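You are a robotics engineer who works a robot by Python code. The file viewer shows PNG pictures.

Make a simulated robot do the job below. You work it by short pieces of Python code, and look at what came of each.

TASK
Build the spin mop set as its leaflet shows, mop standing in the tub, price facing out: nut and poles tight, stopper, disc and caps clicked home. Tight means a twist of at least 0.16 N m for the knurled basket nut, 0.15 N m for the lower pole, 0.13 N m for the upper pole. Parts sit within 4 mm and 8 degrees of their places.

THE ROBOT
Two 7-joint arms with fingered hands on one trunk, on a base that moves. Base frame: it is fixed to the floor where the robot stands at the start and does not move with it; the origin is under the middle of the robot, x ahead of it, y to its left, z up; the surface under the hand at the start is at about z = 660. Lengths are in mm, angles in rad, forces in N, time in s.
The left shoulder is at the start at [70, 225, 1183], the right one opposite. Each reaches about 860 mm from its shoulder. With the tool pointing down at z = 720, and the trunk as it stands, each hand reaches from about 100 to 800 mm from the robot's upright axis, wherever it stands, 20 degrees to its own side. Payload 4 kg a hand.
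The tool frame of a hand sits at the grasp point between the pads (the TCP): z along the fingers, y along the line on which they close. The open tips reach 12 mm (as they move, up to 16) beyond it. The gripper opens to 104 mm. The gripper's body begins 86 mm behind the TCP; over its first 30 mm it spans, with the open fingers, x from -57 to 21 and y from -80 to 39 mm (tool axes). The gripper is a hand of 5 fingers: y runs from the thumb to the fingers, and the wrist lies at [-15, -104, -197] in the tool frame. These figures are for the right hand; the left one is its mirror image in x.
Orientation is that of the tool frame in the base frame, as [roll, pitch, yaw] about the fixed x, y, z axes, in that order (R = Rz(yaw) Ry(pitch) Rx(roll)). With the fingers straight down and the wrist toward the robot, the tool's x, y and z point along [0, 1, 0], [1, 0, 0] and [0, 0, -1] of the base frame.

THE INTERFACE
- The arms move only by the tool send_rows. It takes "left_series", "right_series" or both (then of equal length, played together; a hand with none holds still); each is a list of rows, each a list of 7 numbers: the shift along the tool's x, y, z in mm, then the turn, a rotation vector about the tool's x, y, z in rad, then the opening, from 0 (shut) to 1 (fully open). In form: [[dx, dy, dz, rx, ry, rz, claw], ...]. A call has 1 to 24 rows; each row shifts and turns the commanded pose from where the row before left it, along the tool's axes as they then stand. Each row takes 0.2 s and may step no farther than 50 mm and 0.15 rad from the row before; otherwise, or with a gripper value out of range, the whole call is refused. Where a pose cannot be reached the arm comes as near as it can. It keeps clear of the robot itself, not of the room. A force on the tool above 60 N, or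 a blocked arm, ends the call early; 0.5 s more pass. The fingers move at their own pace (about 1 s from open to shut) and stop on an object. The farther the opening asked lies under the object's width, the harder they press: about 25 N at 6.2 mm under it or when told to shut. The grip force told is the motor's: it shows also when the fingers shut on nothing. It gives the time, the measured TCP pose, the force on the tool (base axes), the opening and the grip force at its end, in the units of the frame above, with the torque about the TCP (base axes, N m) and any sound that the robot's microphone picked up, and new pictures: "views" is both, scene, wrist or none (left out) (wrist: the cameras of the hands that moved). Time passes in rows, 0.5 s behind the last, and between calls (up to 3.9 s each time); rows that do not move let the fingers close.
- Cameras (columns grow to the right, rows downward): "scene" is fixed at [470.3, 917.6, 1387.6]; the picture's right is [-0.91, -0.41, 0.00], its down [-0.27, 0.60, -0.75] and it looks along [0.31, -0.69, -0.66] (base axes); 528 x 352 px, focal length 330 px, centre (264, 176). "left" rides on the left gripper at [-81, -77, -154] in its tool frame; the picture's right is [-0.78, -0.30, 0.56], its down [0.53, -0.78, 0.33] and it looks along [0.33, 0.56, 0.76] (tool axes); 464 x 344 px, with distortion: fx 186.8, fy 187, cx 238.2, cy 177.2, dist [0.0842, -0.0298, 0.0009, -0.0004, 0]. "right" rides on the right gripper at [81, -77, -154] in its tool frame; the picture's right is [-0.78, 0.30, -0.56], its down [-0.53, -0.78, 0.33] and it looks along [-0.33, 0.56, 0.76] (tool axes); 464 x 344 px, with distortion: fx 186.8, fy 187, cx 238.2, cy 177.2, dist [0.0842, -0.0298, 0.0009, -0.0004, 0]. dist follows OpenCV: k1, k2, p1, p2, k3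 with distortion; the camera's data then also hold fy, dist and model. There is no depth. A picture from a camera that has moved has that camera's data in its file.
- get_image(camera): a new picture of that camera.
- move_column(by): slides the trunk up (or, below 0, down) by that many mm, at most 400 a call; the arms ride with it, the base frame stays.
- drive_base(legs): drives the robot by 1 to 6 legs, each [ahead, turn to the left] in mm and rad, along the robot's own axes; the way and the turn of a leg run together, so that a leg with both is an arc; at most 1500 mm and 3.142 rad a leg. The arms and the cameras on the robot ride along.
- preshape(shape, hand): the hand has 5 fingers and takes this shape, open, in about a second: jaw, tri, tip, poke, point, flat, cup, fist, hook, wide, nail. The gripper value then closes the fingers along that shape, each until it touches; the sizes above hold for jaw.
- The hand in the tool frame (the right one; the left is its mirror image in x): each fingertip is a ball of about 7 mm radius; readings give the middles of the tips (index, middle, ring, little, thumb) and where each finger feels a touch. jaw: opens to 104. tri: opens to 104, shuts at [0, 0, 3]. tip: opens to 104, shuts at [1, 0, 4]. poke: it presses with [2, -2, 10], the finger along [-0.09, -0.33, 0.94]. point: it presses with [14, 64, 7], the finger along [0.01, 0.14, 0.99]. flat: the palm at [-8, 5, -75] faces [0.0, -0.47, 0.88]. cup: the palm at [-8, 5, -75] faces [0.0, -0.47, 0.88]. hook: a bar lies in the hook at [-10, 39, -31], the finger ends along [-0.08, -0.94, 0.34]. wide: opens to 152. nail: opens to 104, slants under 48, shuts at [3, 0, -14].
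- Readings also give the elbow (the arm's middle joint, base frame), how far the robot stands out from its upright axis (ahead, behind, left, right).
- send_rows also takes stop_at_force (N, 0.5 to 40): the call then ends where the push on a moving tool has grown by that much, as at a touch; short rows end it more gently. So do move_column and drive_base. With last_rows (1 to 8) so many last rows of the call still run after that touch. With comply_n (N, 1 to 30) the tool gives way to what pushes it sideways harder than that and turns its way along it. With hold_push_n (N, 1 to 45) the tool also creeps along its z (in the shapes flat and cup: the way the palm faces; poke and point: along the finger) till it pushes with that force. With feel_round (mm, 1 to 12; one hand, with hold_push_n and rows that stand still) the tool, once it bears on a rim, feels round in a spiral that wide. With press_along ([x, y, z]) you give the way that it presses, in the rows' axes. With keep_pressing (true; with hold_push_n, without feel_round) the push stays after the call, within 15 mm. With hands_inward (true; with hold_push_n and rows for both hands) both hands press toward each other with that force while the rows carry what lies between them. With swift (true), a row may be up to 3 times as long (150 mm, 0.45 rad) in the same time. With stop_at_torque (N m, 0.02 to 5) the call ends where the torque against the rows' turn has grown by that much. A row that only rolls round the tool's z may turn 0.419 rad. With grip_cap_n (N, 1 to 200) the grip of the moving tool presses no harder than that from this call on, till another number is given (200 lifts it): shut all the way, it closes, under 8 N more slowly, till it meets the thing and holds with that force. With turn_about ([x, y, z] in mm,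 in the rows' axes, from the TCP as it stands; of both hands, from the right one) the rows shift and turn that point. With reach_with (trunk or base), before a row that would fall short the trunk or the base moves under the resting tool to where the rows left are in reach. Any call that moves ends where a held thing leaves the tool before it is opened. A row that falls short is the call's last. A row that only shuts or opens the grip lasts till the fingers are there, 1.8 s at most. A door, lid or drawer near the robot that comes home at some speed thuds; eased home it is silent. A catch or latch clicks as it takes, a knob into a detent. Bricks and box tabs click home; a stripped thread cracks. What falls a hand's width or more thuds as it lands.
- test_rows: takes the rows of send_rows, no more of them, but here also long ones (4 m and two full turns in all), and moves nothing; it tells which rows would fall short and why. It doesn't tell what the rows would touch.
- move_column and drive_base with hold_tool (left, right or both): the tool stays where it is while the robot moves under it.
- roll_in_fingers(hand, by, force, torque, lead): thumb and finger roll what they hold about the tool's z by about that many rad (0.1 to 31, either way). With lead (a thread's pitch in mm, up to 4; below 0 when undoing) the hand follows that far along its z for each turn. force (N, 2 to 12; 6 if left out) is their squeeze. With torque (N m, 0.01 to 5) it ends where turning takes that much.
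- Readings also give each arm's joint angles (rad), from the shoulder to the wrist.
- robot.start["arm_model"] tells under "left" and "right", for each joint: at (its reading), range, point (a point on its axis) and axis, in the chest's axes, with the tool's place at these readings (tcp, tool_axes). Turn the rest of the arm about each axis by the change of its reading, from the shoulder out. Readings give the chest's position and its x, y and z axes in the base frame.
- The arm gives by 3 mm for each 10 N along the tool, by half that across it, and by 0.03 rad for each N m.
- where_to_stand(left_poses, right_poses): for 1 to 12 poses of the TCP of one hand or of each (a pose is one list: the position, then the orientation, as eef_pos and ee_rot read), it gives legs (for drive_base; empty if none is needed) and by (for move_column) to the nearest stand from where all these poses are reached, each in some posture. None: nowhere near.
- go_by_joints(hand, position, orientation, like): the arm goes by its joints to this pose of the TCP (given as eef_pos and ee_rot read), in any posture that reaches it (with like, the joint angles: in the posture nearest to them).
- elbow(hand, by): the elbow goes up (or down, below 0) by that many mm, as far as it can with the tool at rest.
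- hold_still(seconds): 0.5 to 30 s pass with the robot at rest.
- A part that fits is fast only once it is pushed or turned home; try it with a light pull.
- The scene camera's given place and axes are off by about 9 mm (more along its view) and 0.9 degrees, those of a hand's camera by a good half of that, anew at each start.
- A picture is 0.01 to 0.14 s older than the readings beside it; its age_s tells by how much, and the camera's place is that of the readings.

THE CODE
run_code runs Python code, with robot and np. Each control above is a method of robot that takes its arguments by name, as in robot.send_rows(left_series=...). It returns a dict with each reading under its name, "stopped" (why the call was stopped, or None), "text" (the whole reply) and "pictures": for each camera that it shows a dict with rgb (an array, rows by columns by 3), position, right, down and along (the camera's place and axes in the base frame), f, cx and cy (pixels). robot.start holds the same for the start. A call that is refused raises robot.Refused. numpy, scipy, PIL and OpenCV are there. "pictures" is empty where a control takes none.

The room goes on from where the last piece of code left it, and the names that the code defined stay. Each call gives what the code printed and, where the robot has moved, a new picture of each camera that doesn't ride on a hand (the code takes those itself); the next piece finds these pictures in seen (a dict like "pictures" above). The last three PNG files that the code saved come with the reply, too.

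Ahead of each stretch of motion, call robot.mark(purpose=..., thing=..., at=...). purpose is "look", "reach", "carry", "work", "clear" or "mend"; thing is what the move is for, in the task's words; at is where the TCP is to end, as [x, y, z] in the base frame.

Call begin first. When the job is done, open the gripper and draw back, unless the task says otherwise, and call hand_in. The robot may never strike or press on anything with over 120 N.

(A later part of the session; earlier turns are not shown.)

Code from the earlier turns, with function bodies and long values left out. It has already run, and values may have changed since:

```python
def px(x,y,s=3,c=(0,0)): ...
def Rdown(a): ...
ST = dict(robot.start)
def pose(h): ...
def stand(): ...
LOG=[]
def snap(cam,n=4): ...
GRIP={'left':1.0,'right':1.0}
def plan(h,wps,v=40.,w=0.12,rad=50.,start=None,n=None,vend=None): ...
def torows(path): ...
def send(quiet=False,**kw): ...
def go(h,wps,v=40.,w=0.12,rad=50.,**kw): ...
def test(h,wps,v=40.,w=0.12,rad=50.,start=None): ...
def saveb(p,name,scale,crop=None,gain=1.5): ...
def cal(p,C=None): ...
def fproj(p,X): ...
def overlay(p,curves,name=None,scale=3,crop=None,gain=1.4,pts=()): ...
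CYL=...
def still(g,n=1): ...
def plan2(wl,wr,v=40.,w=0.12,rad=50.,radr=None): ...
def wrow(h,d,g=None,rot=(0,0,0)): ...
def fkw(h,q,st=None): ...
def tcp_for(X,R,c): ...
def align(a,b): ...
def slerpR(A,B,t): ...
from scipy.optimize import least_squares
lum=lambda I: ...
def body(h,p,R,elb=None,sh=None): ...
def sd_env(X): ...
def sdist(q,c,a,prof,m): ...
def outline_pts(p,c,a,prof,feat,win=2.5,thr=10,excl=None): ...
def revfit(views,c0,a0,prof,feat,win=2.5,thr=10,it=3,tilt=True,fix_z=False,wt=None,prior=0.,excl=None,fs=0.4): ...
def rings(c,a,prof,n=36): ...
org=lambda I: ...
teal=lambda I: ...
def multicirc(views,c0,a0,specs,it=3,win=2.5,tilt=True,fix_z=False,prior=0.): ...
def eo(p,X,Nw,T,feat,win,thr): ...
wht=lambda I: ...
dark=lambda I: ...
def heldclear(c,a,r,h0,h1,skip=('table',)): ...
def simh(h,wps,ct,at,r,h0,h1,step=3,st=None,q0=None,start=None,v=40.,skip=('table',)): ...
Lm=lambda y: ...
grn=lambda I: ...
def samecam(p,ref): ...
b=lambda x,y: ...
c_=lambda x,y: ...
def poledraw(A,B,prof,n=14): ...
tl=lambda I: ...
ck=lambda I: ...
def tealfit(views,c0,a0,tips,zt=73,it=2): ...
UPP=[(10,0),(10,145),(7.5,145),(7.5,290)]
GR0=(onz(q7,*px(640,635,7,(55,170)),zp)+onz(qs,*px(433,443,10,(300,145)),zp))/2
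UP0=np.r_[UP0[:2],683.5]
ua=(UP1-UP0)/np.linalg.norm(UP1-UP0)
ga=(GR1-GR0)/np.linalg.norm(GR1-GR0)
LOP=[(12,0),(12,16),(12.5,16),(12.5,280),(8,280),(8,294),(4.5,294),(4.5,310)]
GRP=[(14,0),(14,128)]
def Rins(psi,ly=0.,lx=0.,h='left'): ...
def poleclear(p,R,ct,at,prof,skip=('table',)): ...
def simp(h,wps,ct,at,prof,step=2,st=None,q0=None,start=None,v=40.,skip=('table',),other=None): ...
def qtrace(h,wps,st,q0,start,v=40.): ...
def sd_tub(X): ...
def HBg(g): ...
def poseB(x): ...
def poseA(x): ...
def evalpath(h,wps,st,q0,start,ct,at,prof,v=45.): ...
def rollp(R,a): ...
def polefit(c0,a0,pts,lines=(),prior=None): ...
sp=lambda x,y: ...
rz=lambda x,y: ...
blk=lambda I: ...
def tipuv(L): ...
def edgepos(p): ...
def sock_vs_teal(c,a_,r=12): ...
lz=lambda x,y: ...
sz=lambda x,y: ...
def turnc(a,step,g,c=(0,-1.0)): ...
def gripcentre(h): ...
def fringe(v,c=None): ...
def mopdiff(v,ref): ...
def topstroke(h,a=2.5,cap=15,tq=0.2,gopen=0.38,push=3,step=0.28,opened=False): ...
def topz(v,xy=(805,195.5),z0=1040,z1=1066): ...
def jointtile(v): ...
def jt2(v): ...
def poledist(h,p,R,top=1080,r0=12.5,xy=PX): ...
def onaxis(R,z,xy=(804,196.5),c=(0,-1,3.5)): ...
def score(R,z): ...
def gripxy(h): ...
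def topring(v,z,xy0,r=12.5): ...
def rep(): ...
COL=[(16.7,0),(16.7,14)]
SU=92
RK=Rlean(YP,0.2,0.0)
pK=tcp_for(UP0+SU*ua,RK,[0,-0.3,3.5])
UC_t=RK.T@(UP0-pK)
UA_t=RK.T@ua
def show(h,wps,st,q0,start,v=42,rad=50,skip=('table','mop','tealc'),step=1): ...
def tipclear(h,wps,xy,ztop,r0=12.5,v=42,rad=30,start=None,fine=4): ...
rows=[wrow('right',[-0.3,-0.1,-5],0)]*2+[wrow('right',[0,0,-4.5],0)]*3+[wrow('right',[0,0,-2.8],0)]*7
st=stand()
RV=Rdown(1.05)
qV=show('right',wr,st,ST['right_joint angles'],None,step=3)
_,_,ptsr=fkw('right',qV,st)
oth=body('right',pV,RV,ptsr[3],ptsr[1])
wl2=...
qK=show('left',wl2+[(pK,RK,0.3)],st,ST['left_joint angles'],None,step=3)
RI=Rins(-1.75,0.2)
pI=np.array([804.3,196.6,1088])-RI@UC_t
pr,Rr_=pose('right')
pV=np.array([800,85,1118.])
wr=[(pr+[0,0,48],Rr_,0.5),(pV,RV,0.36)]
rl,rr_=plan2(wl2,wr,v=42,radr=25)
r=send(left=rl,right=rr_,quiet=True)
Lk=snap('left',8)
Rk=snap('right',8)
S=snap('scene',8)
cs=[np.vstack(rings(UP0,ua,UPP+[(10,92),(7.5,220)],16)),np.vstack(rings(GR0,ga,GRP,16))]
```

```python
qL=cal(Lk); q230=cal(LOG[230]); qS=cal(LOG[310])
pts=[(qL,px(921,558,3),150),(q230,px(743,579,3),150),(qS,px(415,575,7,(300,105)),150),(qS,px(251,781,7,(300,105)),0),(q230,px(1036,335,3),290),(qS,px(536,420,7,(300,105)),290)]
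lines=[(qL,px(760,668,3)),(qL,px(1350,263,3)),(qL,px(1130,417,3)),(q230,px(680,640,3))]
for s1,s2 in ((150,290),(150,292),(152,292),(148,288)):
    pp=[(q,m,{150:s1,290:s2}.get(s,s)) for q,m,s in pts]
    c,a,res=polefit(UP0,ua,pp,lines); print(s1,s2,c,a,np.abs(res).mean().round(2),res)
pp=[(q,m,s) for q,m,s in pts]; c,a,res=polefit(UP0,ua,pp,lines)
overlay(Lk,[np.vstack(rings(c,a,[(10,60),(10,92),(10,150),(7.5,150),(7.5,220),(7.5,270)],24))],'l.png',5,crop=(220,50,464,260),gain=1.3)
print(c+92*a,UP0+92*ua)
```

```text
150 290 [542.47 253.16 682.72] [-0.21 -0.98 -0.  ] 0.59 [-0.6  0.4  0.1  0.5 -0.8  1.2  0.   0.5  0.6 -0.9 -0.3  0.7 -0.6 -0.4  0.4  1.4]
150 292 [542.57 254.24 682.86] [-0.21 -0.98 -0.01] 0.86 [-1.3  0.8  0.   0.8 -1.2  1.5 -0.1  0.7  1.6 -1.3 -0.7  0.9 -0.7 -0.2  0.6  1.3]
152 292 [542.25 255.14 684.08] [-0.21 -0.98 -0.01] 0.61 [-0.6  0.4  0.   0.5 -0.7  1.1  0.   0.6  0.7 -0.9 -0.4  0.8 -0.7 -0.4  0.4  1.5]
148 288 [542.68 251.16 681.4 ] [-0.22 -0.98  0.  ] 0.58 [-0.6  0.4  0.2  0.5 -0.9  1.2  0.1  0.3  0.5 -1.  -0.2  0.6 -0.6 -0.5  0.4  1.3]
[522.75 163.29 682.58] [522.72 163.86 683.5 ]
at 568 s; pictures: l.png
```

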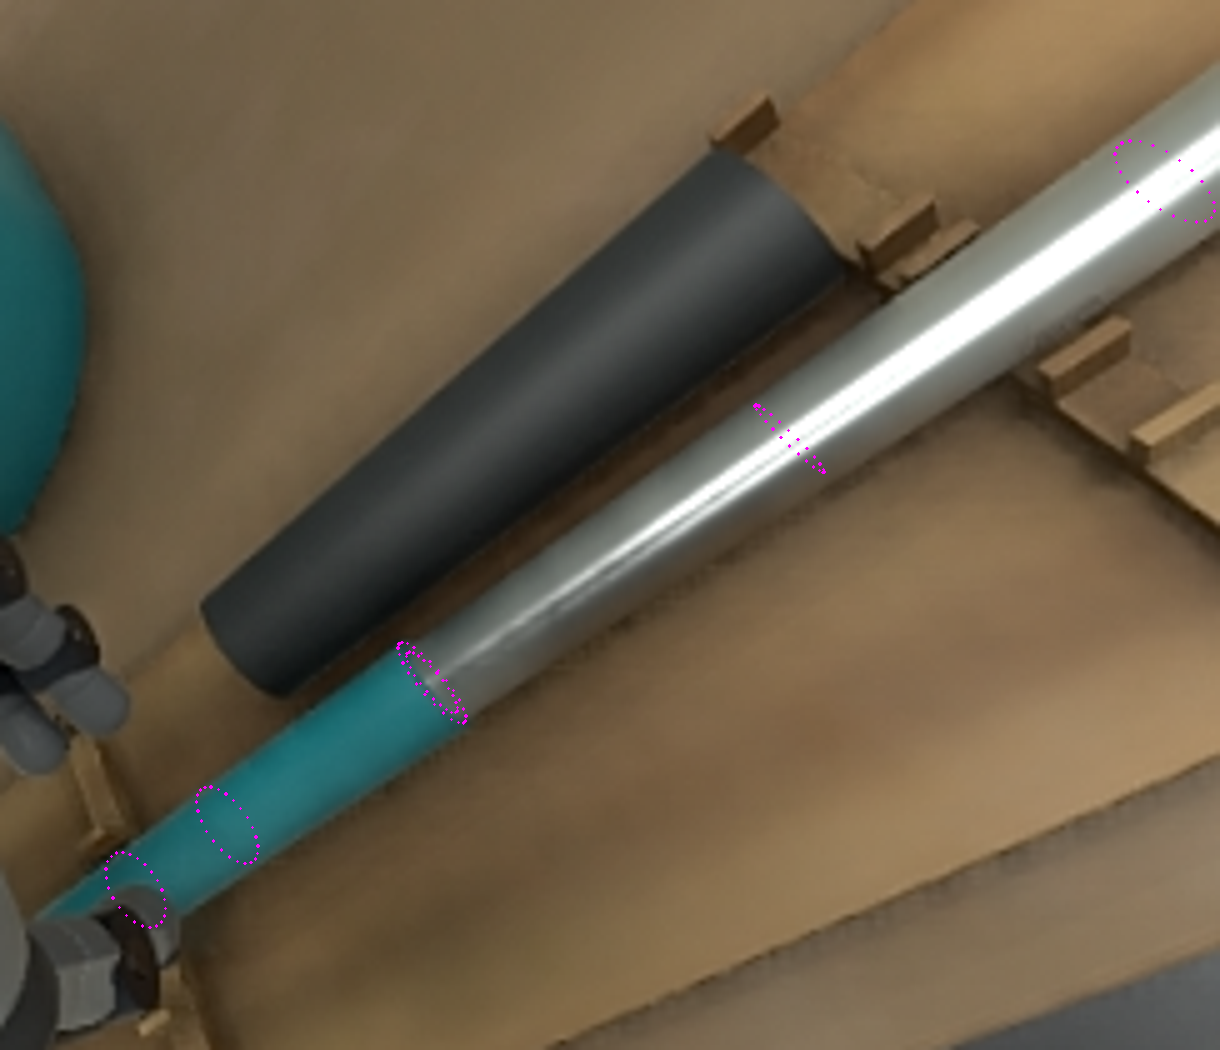

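```python
UP0,ua=c.copy(),a.copy(); UPP=[(10.2,0),(10.2,150),(8.5,150),(8.5,290)]
pK=tcp_for(UP0+SU*ua+[0,0,-0.3],RK,[0,-0.3,3.5]); UC_t=RK.T@(UP0-pK); UA_t=RK.T@ua
r=go('left',[(pK,RK,0.3)],v=18,stop_at_force=4,quiet=True); print(r['stopped'],pose('left')[0],ST['left_contact_force'])
if not r['stopped']:
    r=send(left=still(0.0,2),grip_cap_n=25,quiet=True); print(ST['left_fingertips'],ST['left_touch'],ST['left_grasp_force'],ST['left_contact_force'])
    robot.mark(purpose='carry',thing='upper pole',at=[805.,200.,1153.])
    r=go('left',[(pK+[0,0,30],RK,0),(pK+[3,0,75],RK,0)],v=30,quiet=True); print(r['stopped'],r.get('heard'),ST['left_fingertips'],ST['left_grasp_force'],ST['left_contact_force'])
Lk=snap('left',8); S=snap('scene',8); print(Lk['id'],S['id']); p,R=pose('left')
cs=[np.vstack(rings(p+R@UC_t,R@UA_t,UPP+[(8.5,220)],24))]
overlay(Lk,cs,'l.png',3,gain=1.3); overlay(S,cs,'s.png',7,crop=(300,105,430,245),gain=1.3)
```

```text
None [524.  162.9 686.4] [0.2, 0.0, 0.8]
[[-8.4, 13.3, 5.1], [7.8, 13.5, 3.0], [24.5, -7.4, -58.7], [35.9, -8.6, -65.1], [0.1, -17.4, 3.8]] [[-8.9, 8.8, 4.0], [8.3, 8.2, 3.0], None, None, [0.5, -12.4, 3.0]] 25.1 [0.5, 0.0, 1.2]
None None [[-10.1, 13.4, 4.7], [7.1, 12.6, 3.9], [25.1, -4.9, -64.9], [36.1, -6.3, -69.9], [-0.4, -16.1, 2.6]] 25.3 [-0.4, 0.3, -0.8]
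327 328
at 573 s; pictures: scene, l.png, s.png
```

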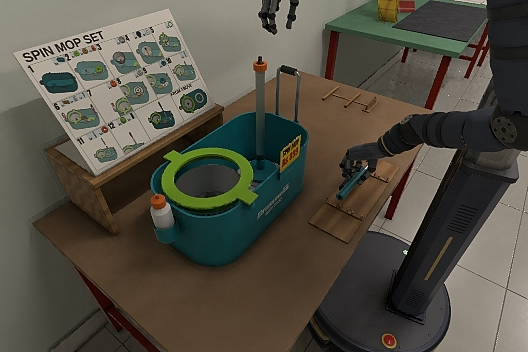

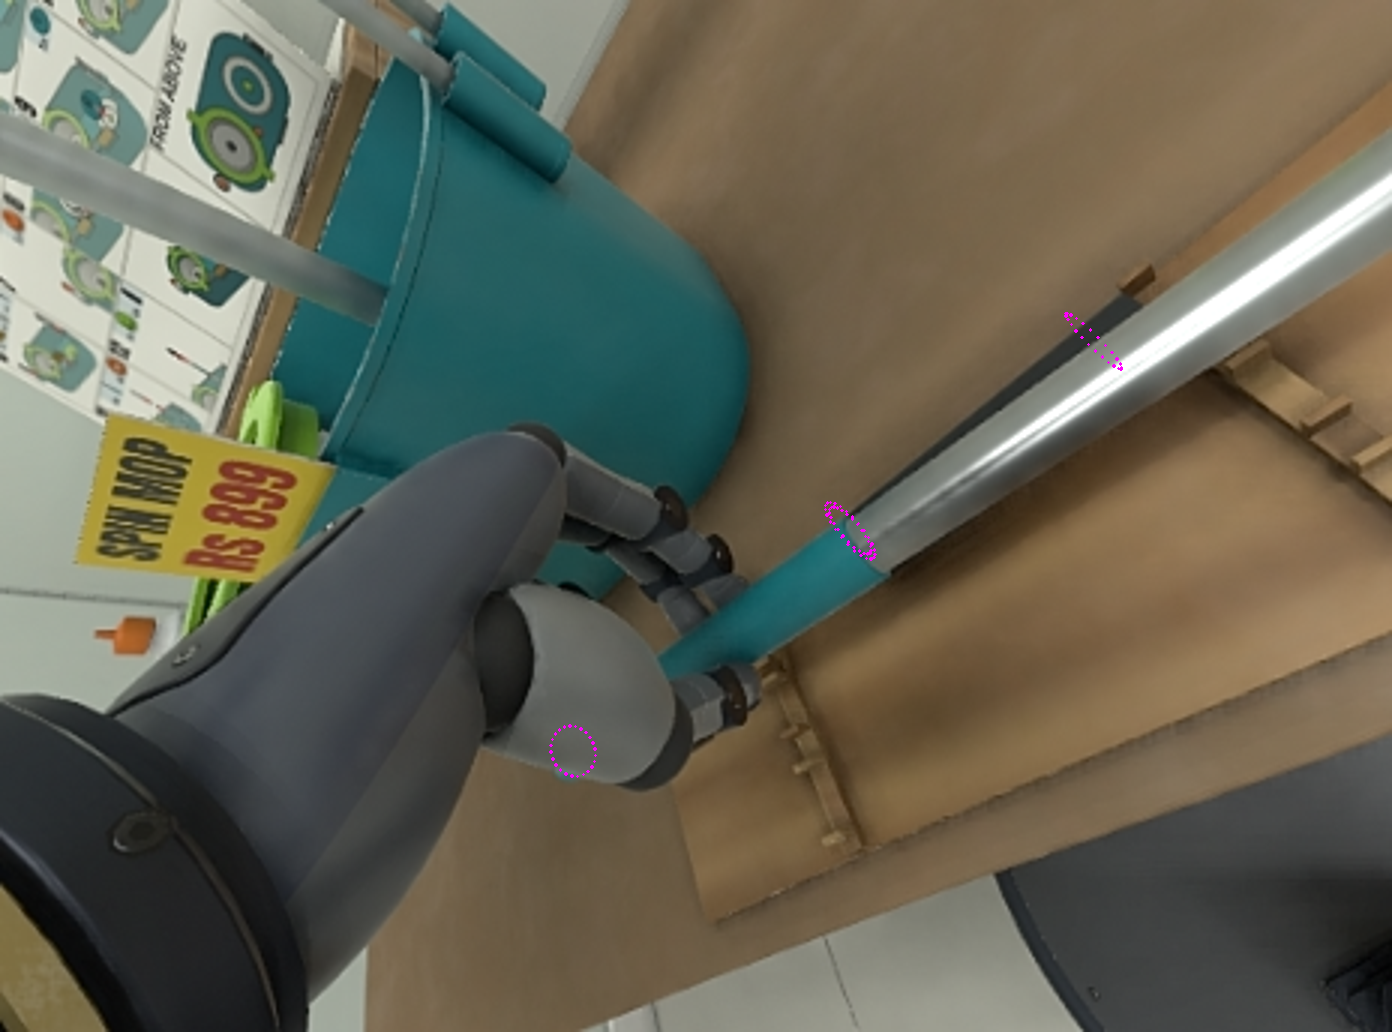

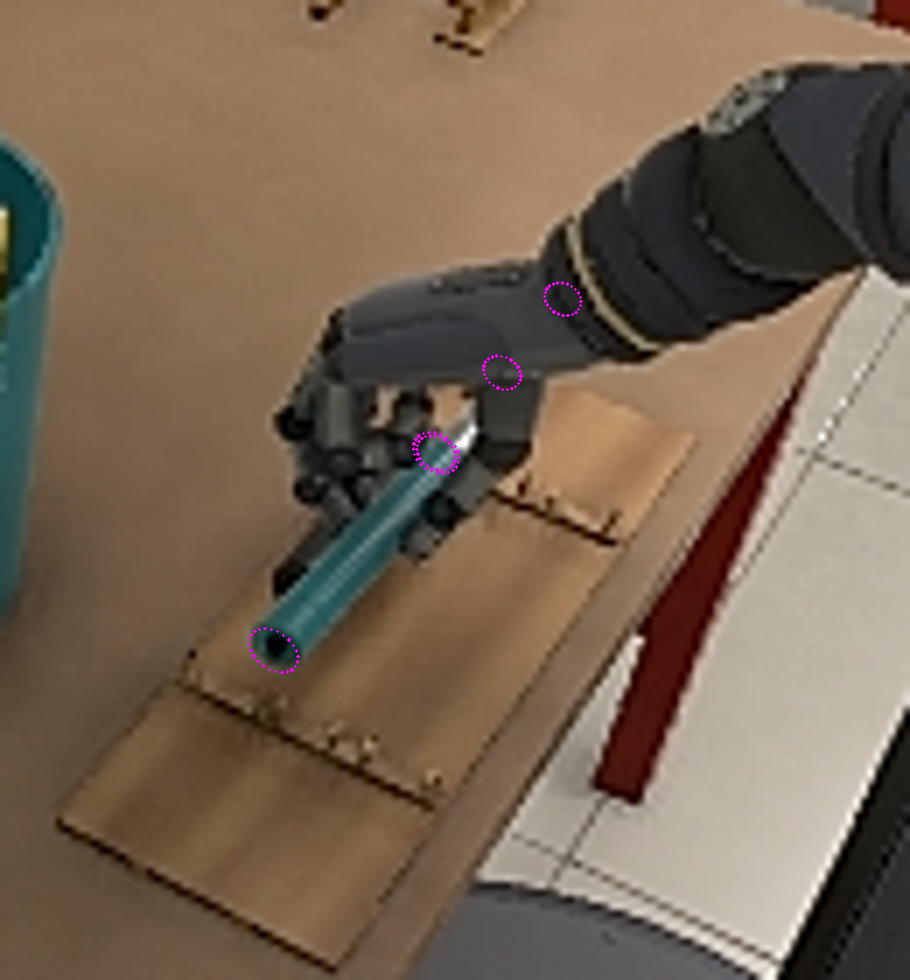

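```python
qL=cal(Lk); qS=cal(S)
pts=[(qL,px(866,548,3),150),(qS,px(276,645,7,(300,105)),0),(qS,px(447,452,7,(300,105)),150)]
lines=[(qL,px(1100,377,3)),(qL,px(1340,216,3)),(qL,px(780,612,3))]
c,a,res=polefit(p+R@UC_t,R@UA_t,pts,lines,prior=(p+R@np.array([0,-1.5,3.5]),1.0)); print(c,a,res)
UC_t=R.T@(c-p); UA_t=R.T@a; print(UC_t,UA_t)
def upright(R0,at): return align(R0@at,np.array([0,0,1.]))@R0
RI=upright(Rins(-1.8,0.2),UA_t); pI=np.array([804.3,196.6,1093])-RI@UC_t; print(pI)
for wI in ([([575,205,900],rollp(RK,0.1),0),([640,262,1005],slerpR(rollp(RK,0.2),RI,0.3),0),([730,280,1105],slerpR(rollp(RK,0.2),RI,0.7),0),([792,238,1200],RI,0),(pI+[0,0,12],RI,0),(pI,RI,0)],):
    simp('left',wI,UC_t,UA_t,UPP,other=oth,skip=('table','mop','tealc'),step=2,v=42); test('left',wI,v=42)
```

```text
[544.95 251.72 757.31] [-0.25 -0.97 -0.01] [-0.5 -1.2 -0.2  0.7  0.2  1.1 -1.2  0.3  2.3  2.1 -0.6  0.7]
[89.13 -0.36 21.48] [-0.98 -0.04 -0.19]
[ 808.85  199.76 1184.52]
[526. 162. 760.] e=0 [-0.49  0.13 -0.85  1.4  -1.17 -0.83  1.27] elb [ 293.  376. 1140.] [(89, 'fing', 'tub')] pole (129, 'card') other 372
[543. 177. 809.] e=0 [-0.52  0.21 -0.83  1.66 -0.96 -0.91  1.02] elb [ 284.  402. 1148.] [(64, 'fing', 'tub')] pole (108, 'card') other 322
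[569. 200. 882.] e=0 [-0.53  0.3  -0.8   1.99 -0.7  -1.1   0.75] elb [ 288.  432. 1154.] [(51, 'fing', 'card')] pole (87, 'card') other 253
[602. 229. 943.] e=0 [-0.47  0.47 -0.67  2.25 -0.27 -1.17  0.64] elb [ 315.  486. 1163.] [(47, 'fing', 'card')] pole (63, 'card') other 215
[633. 255. 993.] e=0 [-0.41  0.67 -0.46  2.37  0.24 -1.13  0.65] elb [ 350.  545. 1188.] [(91, 'fing', 'card')] pole (56, 'card') other 183
[ 666.  267. 1034.] e=0 [-0.37  0.82 -0.29  2.34  0.69 -0.97  0.63] elb [ 374.  583. 1216.] [(79, 'fing', 'pole')] pole (61, 'card') other 124
[ 698.  274. 1070.] e=0 [-0.33  0.89 -0.18  2.25  1.11 -0.84  0.5 ] elb [ 390.  601. 1233.] [(69, 'fing', 'pole')] pole (79, 'card') other 77
[ 731.  276. 1108.] e=0 [-0.27  0.86 -0.1   2.13  1.49 -0.84  0.34] elb [ 401.  595. 1224.] [(77, 'fing', 'pole')] pole (93, 'pole') other 94
[ 761.  259. 1153.] e=0 [-0.16  0.77 -0.09  2.05  1.69 -0.88  0.32] elb [ 420.  574. 1200.] [(93, 'fing', 'pole')] pole (67, 'pole') other 103
[ 794.  231. 1197.] e=0 [-0.04  0.66 -0.12  1.99  1.79 -0.87  0.37] elb [ 449.  544. 1174.] [(95, 'fing', 'pole')] pole (28, 'pole') other 69
[ 809.  200. 1185.] e=0 [ 0.03  0.59 -0.21  1.93  1.72 -0.84  0.38] elb [ 466.  523. 1160.] [(73, 'fing', 'pole')] pole (7, 'pole') other 35
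every row is in reach
left fingertips at the last pose, as now bent (base frame): [[820.0, 191.0, 1193.0], [821.0, 196.0, 1175.0], [819.0, 269.0, 1172.0], [820.0, 276.0, 1161.0], [793.0, 202.0, 1184.0]]
at 573 s; pictures: scene
```

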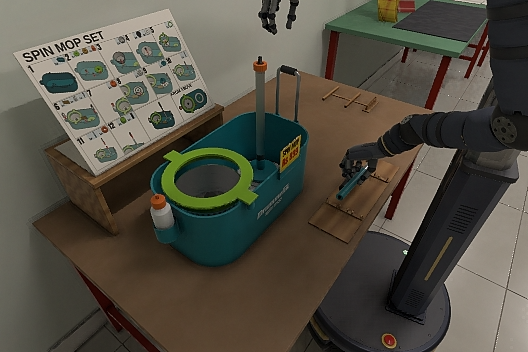

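```python
r=send(left=torows(plan('left',wI,v=42))+still(0,1),quiet=True); print(r['stopped'],r.get('heard'),'out of reach' in r['text'],pose('left')[0],ST['left_joint angles'],ST['left_fingertips'],stand())
Lk=snap('left',8); Rk=snap('right',10); S=snap('scene',10); print(Lk['id'],Rk['id'],S['id']); p,R=pose('left')
cs=[np.vstack(rings(p+R@UC_t,R@UA_t,UPP+[(8.5,220)],24)),np.vstack(rings([804.3,196.6,766.3],[0,0,1.],LOP[3:],24))]
overlay(Lk,cs,'l.png',3,gain=1.3); overlay(S,cs,'s.png',12,crop=(225,0,295,80),gain=1.3); overlay(Rk,cs,'r.png',6,crop=(180,20,380,170))
```

```text
None None False [ 809.3  200.5 1183.8] [0.04, 0.592, -0.222, 1.93, 1.721, -0.84, 0.382] [[-7.2, 12.9, 5.2], [8.4, 12.2, 2.6], [24.6, -4.2, -66.0], [36.8, -6.1, -70.8], [-2.1, -16.2, 2.5]] (360.6, 121.3, np.float64(-0.018501589365376984), 1437.1)
329 330 331
at 578 s; pictures: scene, l.png, s.png, r.png
```

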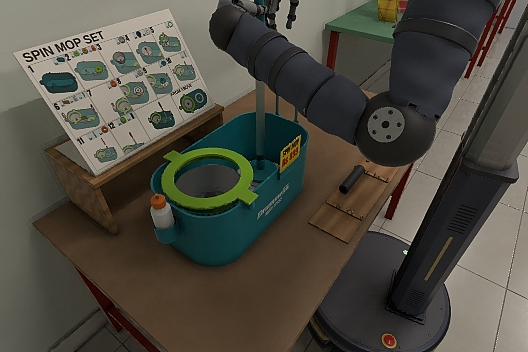

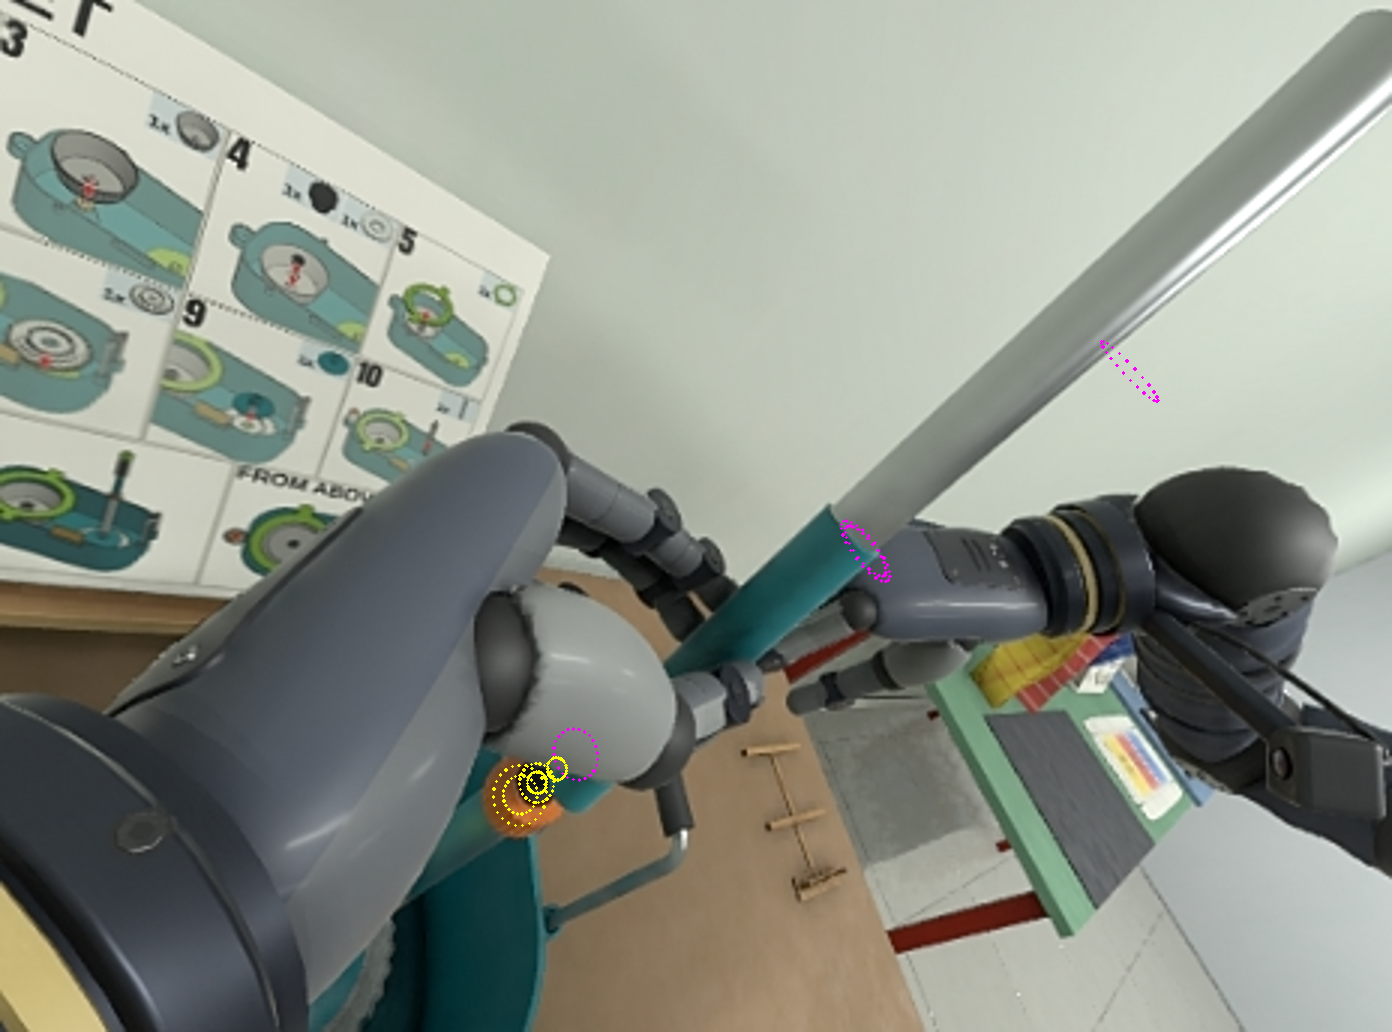

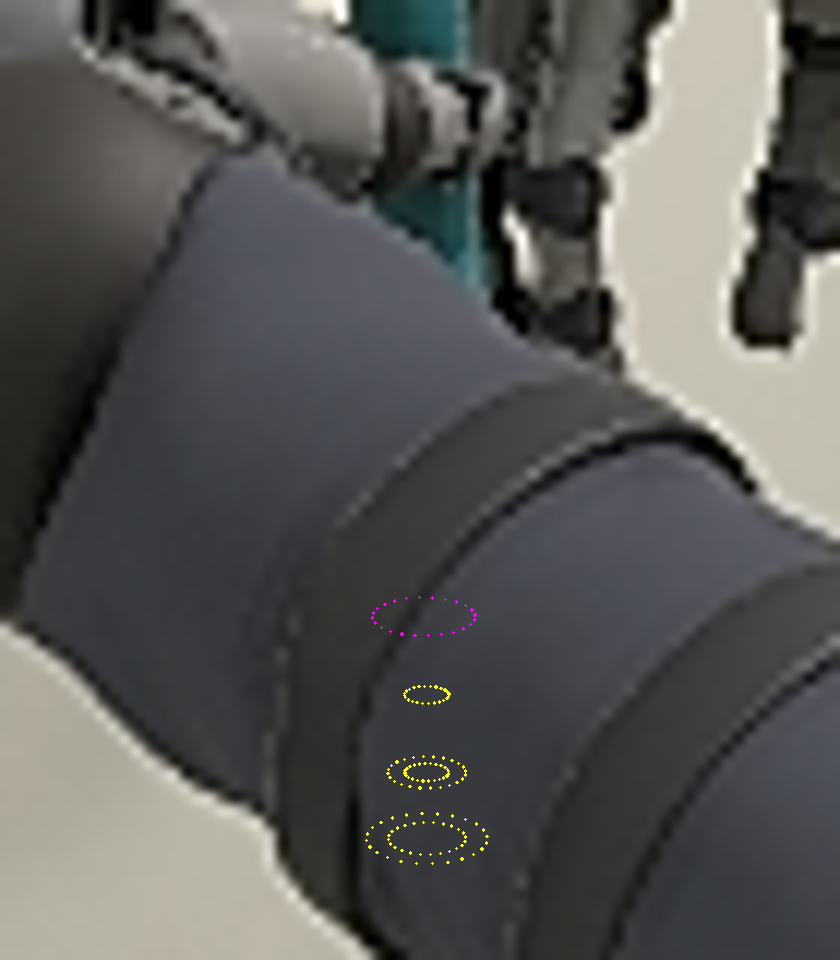

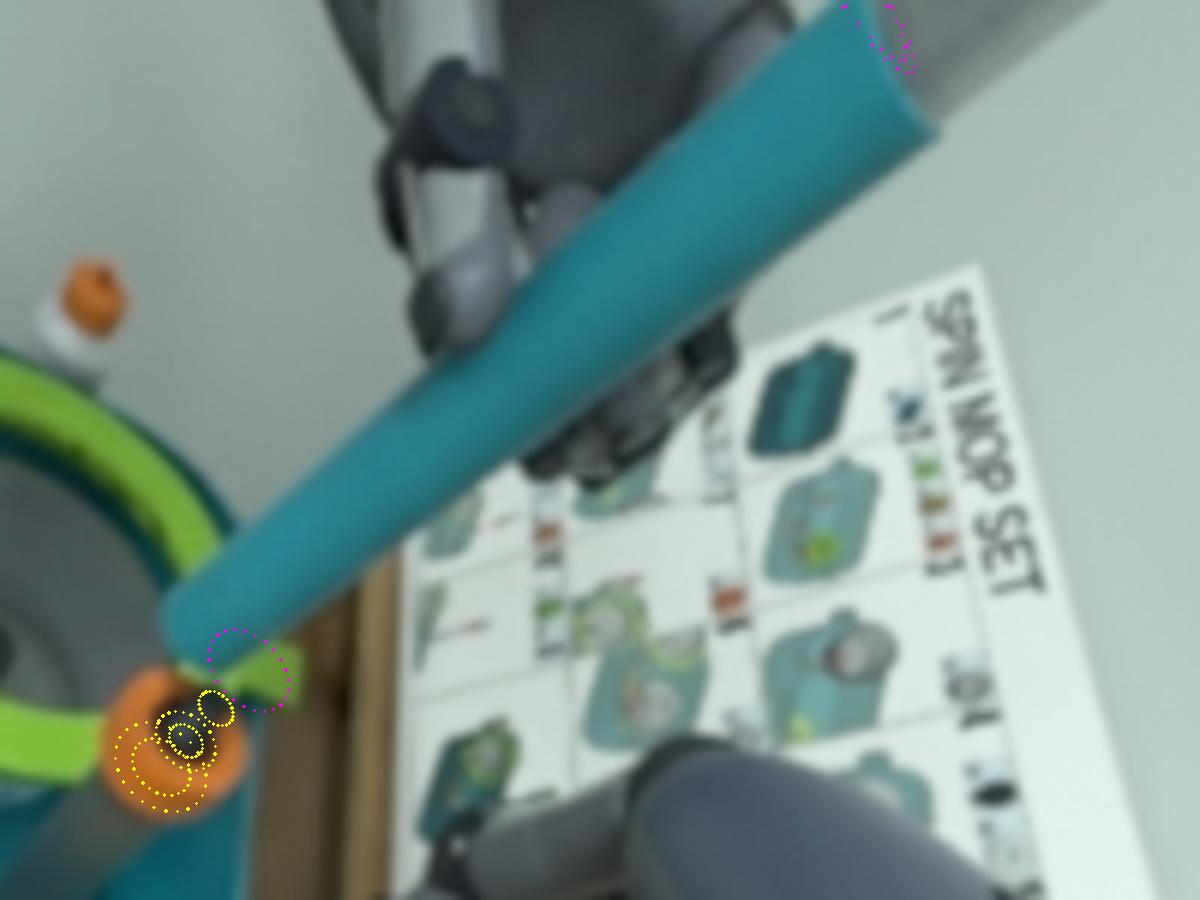

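```python
qL=cal(Lk); qR=cal(Rk)
pts=[(qL,px(853,531,3),150),(qR,px(897,58,6,(180,20)),150),(qR,px(203,630,6,(180,20)),0),(qL,px(584,785,3),0)]
lines=[(qL,px(1083,317,3)),(qL,px(1300,125,3)),(qR,px(600,305,6,(180,20))),(qR,px(350,512,6,(180,20)))]
c,a,res=polefit(p+R@UC_t,R@UA_t,pts,lines); print(c,a,res,R.T@(c+92*a-p),R.T@a)
cs=[np.vstack(rings(c,a,UPP+[(8.5,220),(10.2,50),(10.2,120),(8.5,260)],24))]
overlay(Lk,cs,'l.png',3,gain=1.3); overlay(Rk,cs,'r.png',6,crop=(180,0,400,170))
```

```text
[ 792.13  201.64 1093.15] [ 0.14 -0.05  0.99] [ 0.3 -0.3  0.5 -0.5 -0.5  1.4 -1.5  0.8 -1.   0.7 -0.2 -0.4] [-1.06 -3.79  4.21] [-0.98  0.1  -0.17]
at 578 s; pictures: l.png, r.png
```

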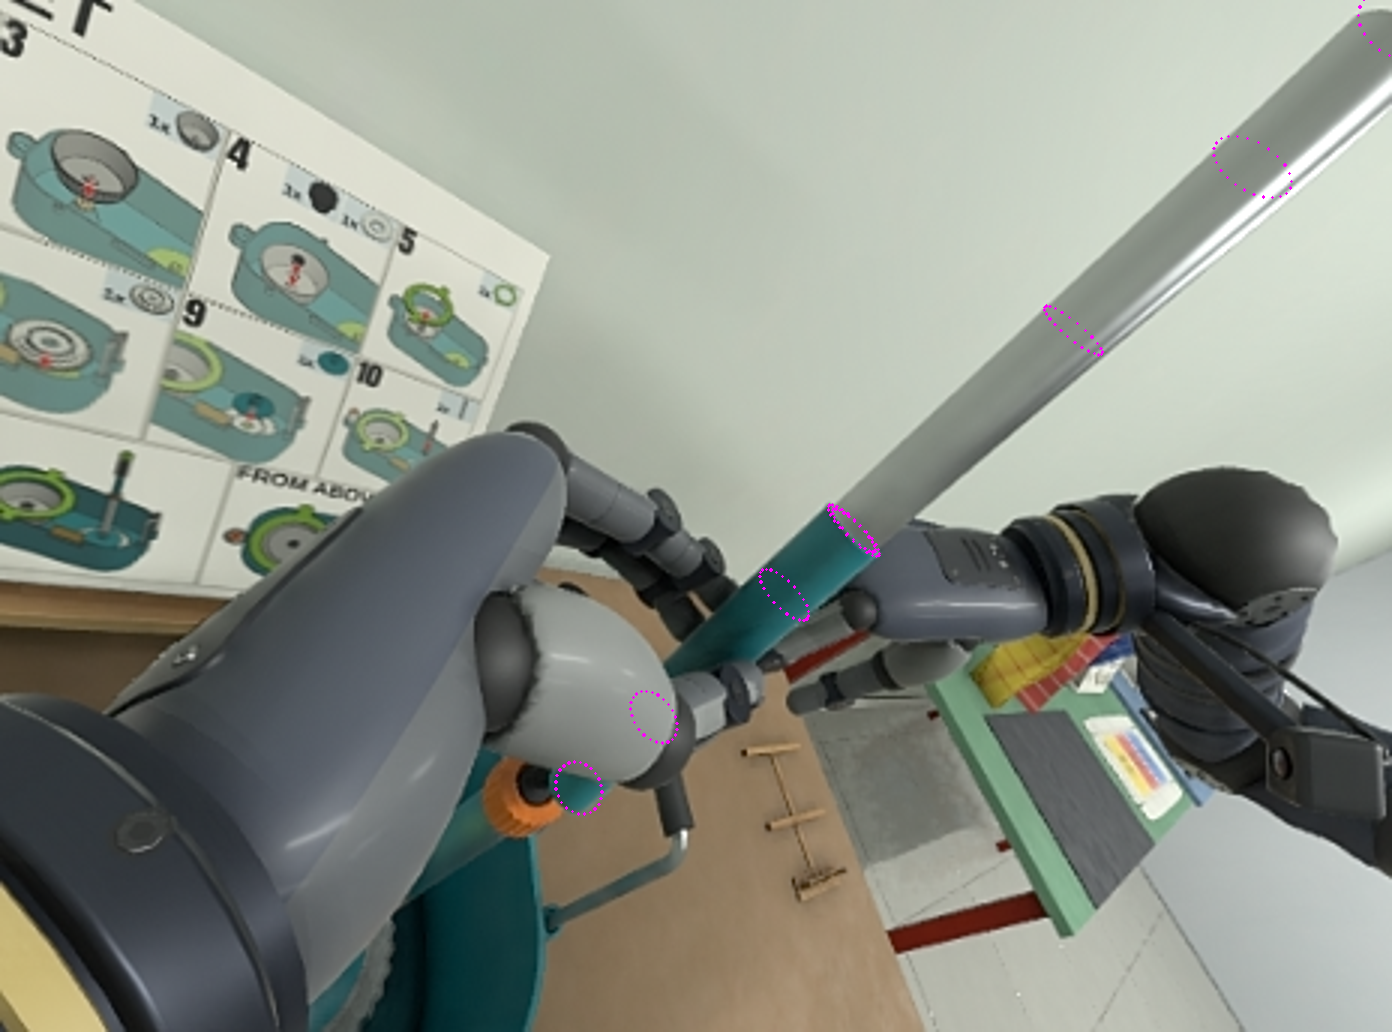

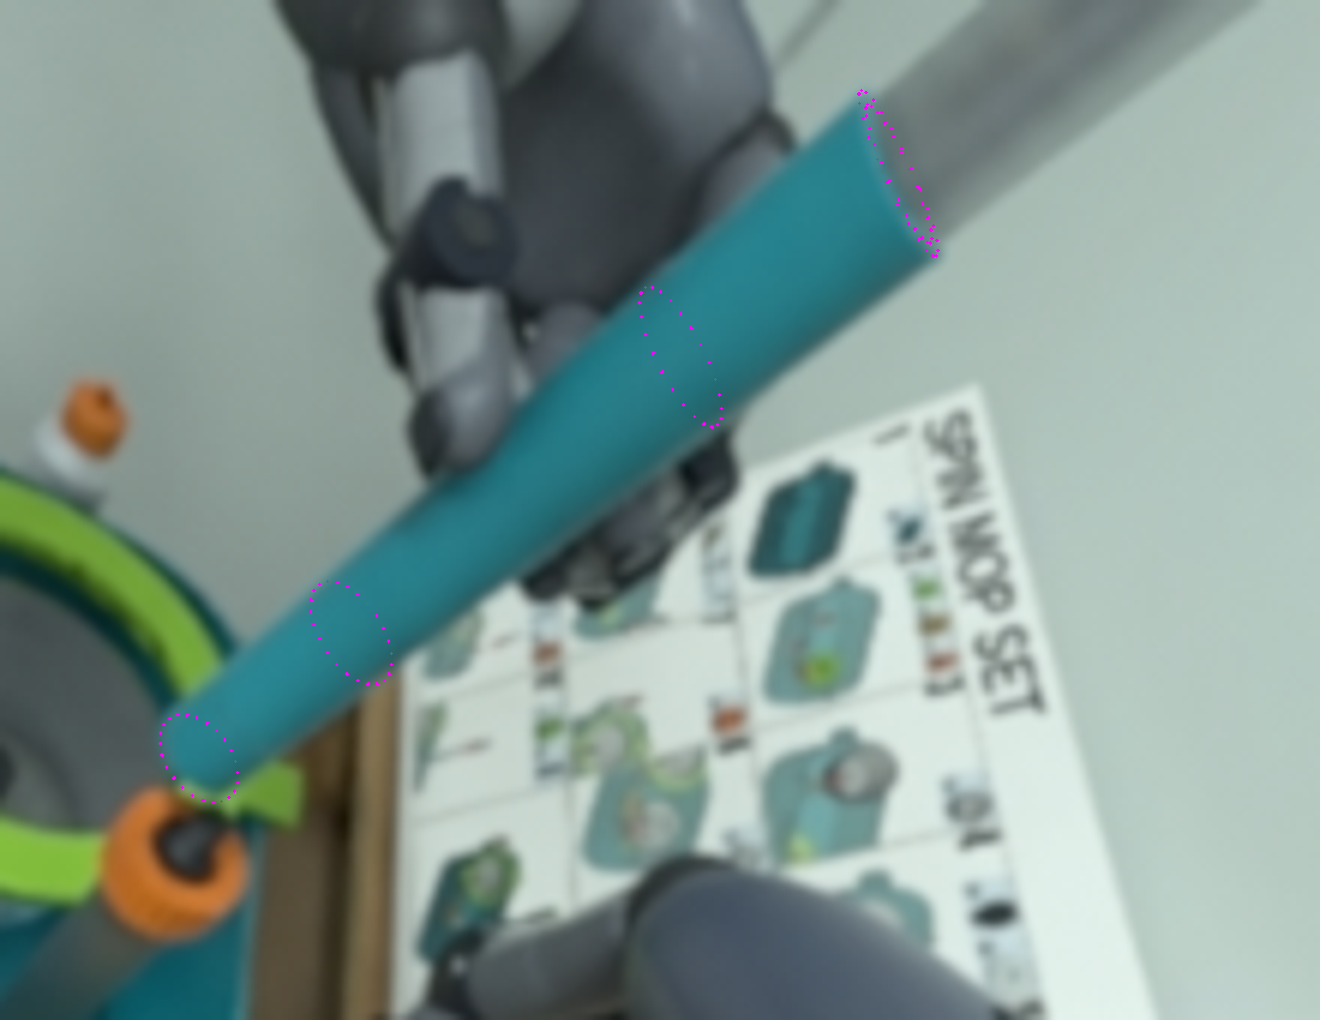

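```python
def upfit(c,a,Lk,Rk):
    tlf=lambda I:(I[...,1]+I[...,2])/2-I[...,0]
    for it in range(3):
        qL,qR=cal(Lk),cal(Rk); w=3 if it==0 else 1.5
        mR=outline_pts(Rk,c,a,UPP[:2],tlf,w,14); mL=outline_pts(Lk,c,a,UPP[:2],tlf,w,10)
        mS=outline_pts(Lk,c,a,[(8.5,160),(8.5,275)],lambda I:-lum(I),w,12)
        ends=[fproj(qL,c+a*s)[0] for s in (160,275)]; mS=mS[[min(np.linalg.norm(m-e) for e in ends)>16 for m in mS]]
        def un(x): aa=a+np.r_[x[3],x[4],0]; return c+x[:3],aa/np.linalg.norm(aa)
        def f(x):
            cc,aa=un(x); return np.r_[sdist(qR,cc,aa,[(10.2+x[5],0),(10.2+x[5],150)],mR),sdist(qL,cc,aa,[(10.2+x[5],0),(10.2+x[5],150)],mL),0.6*sdist(qL,cc,aa,[(8.5+x[6],150),(8.5+x[6],290)],mS),0.5*x[5:]]
        s=least_squares(f,np.zeros(7),loss='cauchy',f_scale=0.5,x_scale=[1,1,1,.01,.01,1,1]); c,a=un(s.x)
    return c,a,(len(mR),len(mL),len(mS),round(float(np.median(np.abs(s.fun))),2),s.x[5:].round(1))
c,a,info=upfit(c,a,Lk,Rk); print(c,a,info)
for v in ([Lk],[Rk]): print(revfit(v,[804.3,196.6,1046.5],[0,0,1],COL,org,tilt=False,fix_z=True,thr=10,win=2)[::2])
cf=revfit([Lk,Rk],[804.3,196.6,1046.5],[0,0,1],COL,org,tilt=False,thr=10,win=2); print(cf)
p,R=pose('left'); dR=align(a,np.array([0,0,1.])); R2=dR@R; tgt=np.r_[cf[0][:2],cf[0][2]+30+12]; p2=tgt+dR@(p-c); print(p2,tgt)
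UC_t=R.T@(c-p); UA_t=R.T@a
r=send(left=torows(plan('left',[(p2,R2,0)],v=8,w=0.04))+still(0,1),quiet=True); print(r['stopped'],ST['left_fingertips'])
Lk=snap('left',8); Rk=snap('right',10); print(Lk['id'],Rk['id']); p,R=pose('left')
c,a,info=upfit(p+R@UC_t,R@UA_t,Lk,Rk); print(c,a,info,R.T@a)
cs=[np.vstack(rings(c,a,UPP+[(8.5,220),(10.2,50),(10.2,120),(8.5,260)],24)),np.vstack(rings(cf[0],[0,0,1.],COL+[(4.5,30)],24))]
overlay(Lk,cs,'l.png',3,gain=1.3); overlay(Rk,cs,'r.png',6,crop=(180,0,400,170))
```

```text
[ 793.59  203.78 1091.96] [ 0.13 -0.06  0.99] (235, 126, 230, 0.18, array([-0.3,  0.4]))
(array([ 804.22,  197.14, 1046.5 ]), [(50, 0.08, 0.01)])
(array([ 804.2,  198.9, 1046.5]), [(58, 0.23, 0.21)])
(array([ 803.77,  198.08, 1048.07]), array([0., 0., 1.]), [(52, 0.19, -0.17), (60, 0.22, 0.08)])
[ 807.77  200.53 1183.19] [ 803.77  198.08 1090.07]
None [[-6.8, 12.0, 5.4], [8.0, 11.9, 2.8], [24.6, -4.2, -66.0], [36.8, -6.1, -70.8], [0.9, -17.8, 2.5]]
332 333
[ 814.34  195.41 1085.12] [-0.1   0.05  0.99] (238, 107, 268, 0.13, array([-0.2,  0.5])) [-0.98 -0.01 -0.18]
at 579 s; pictures: scene, l.png, r.png
```

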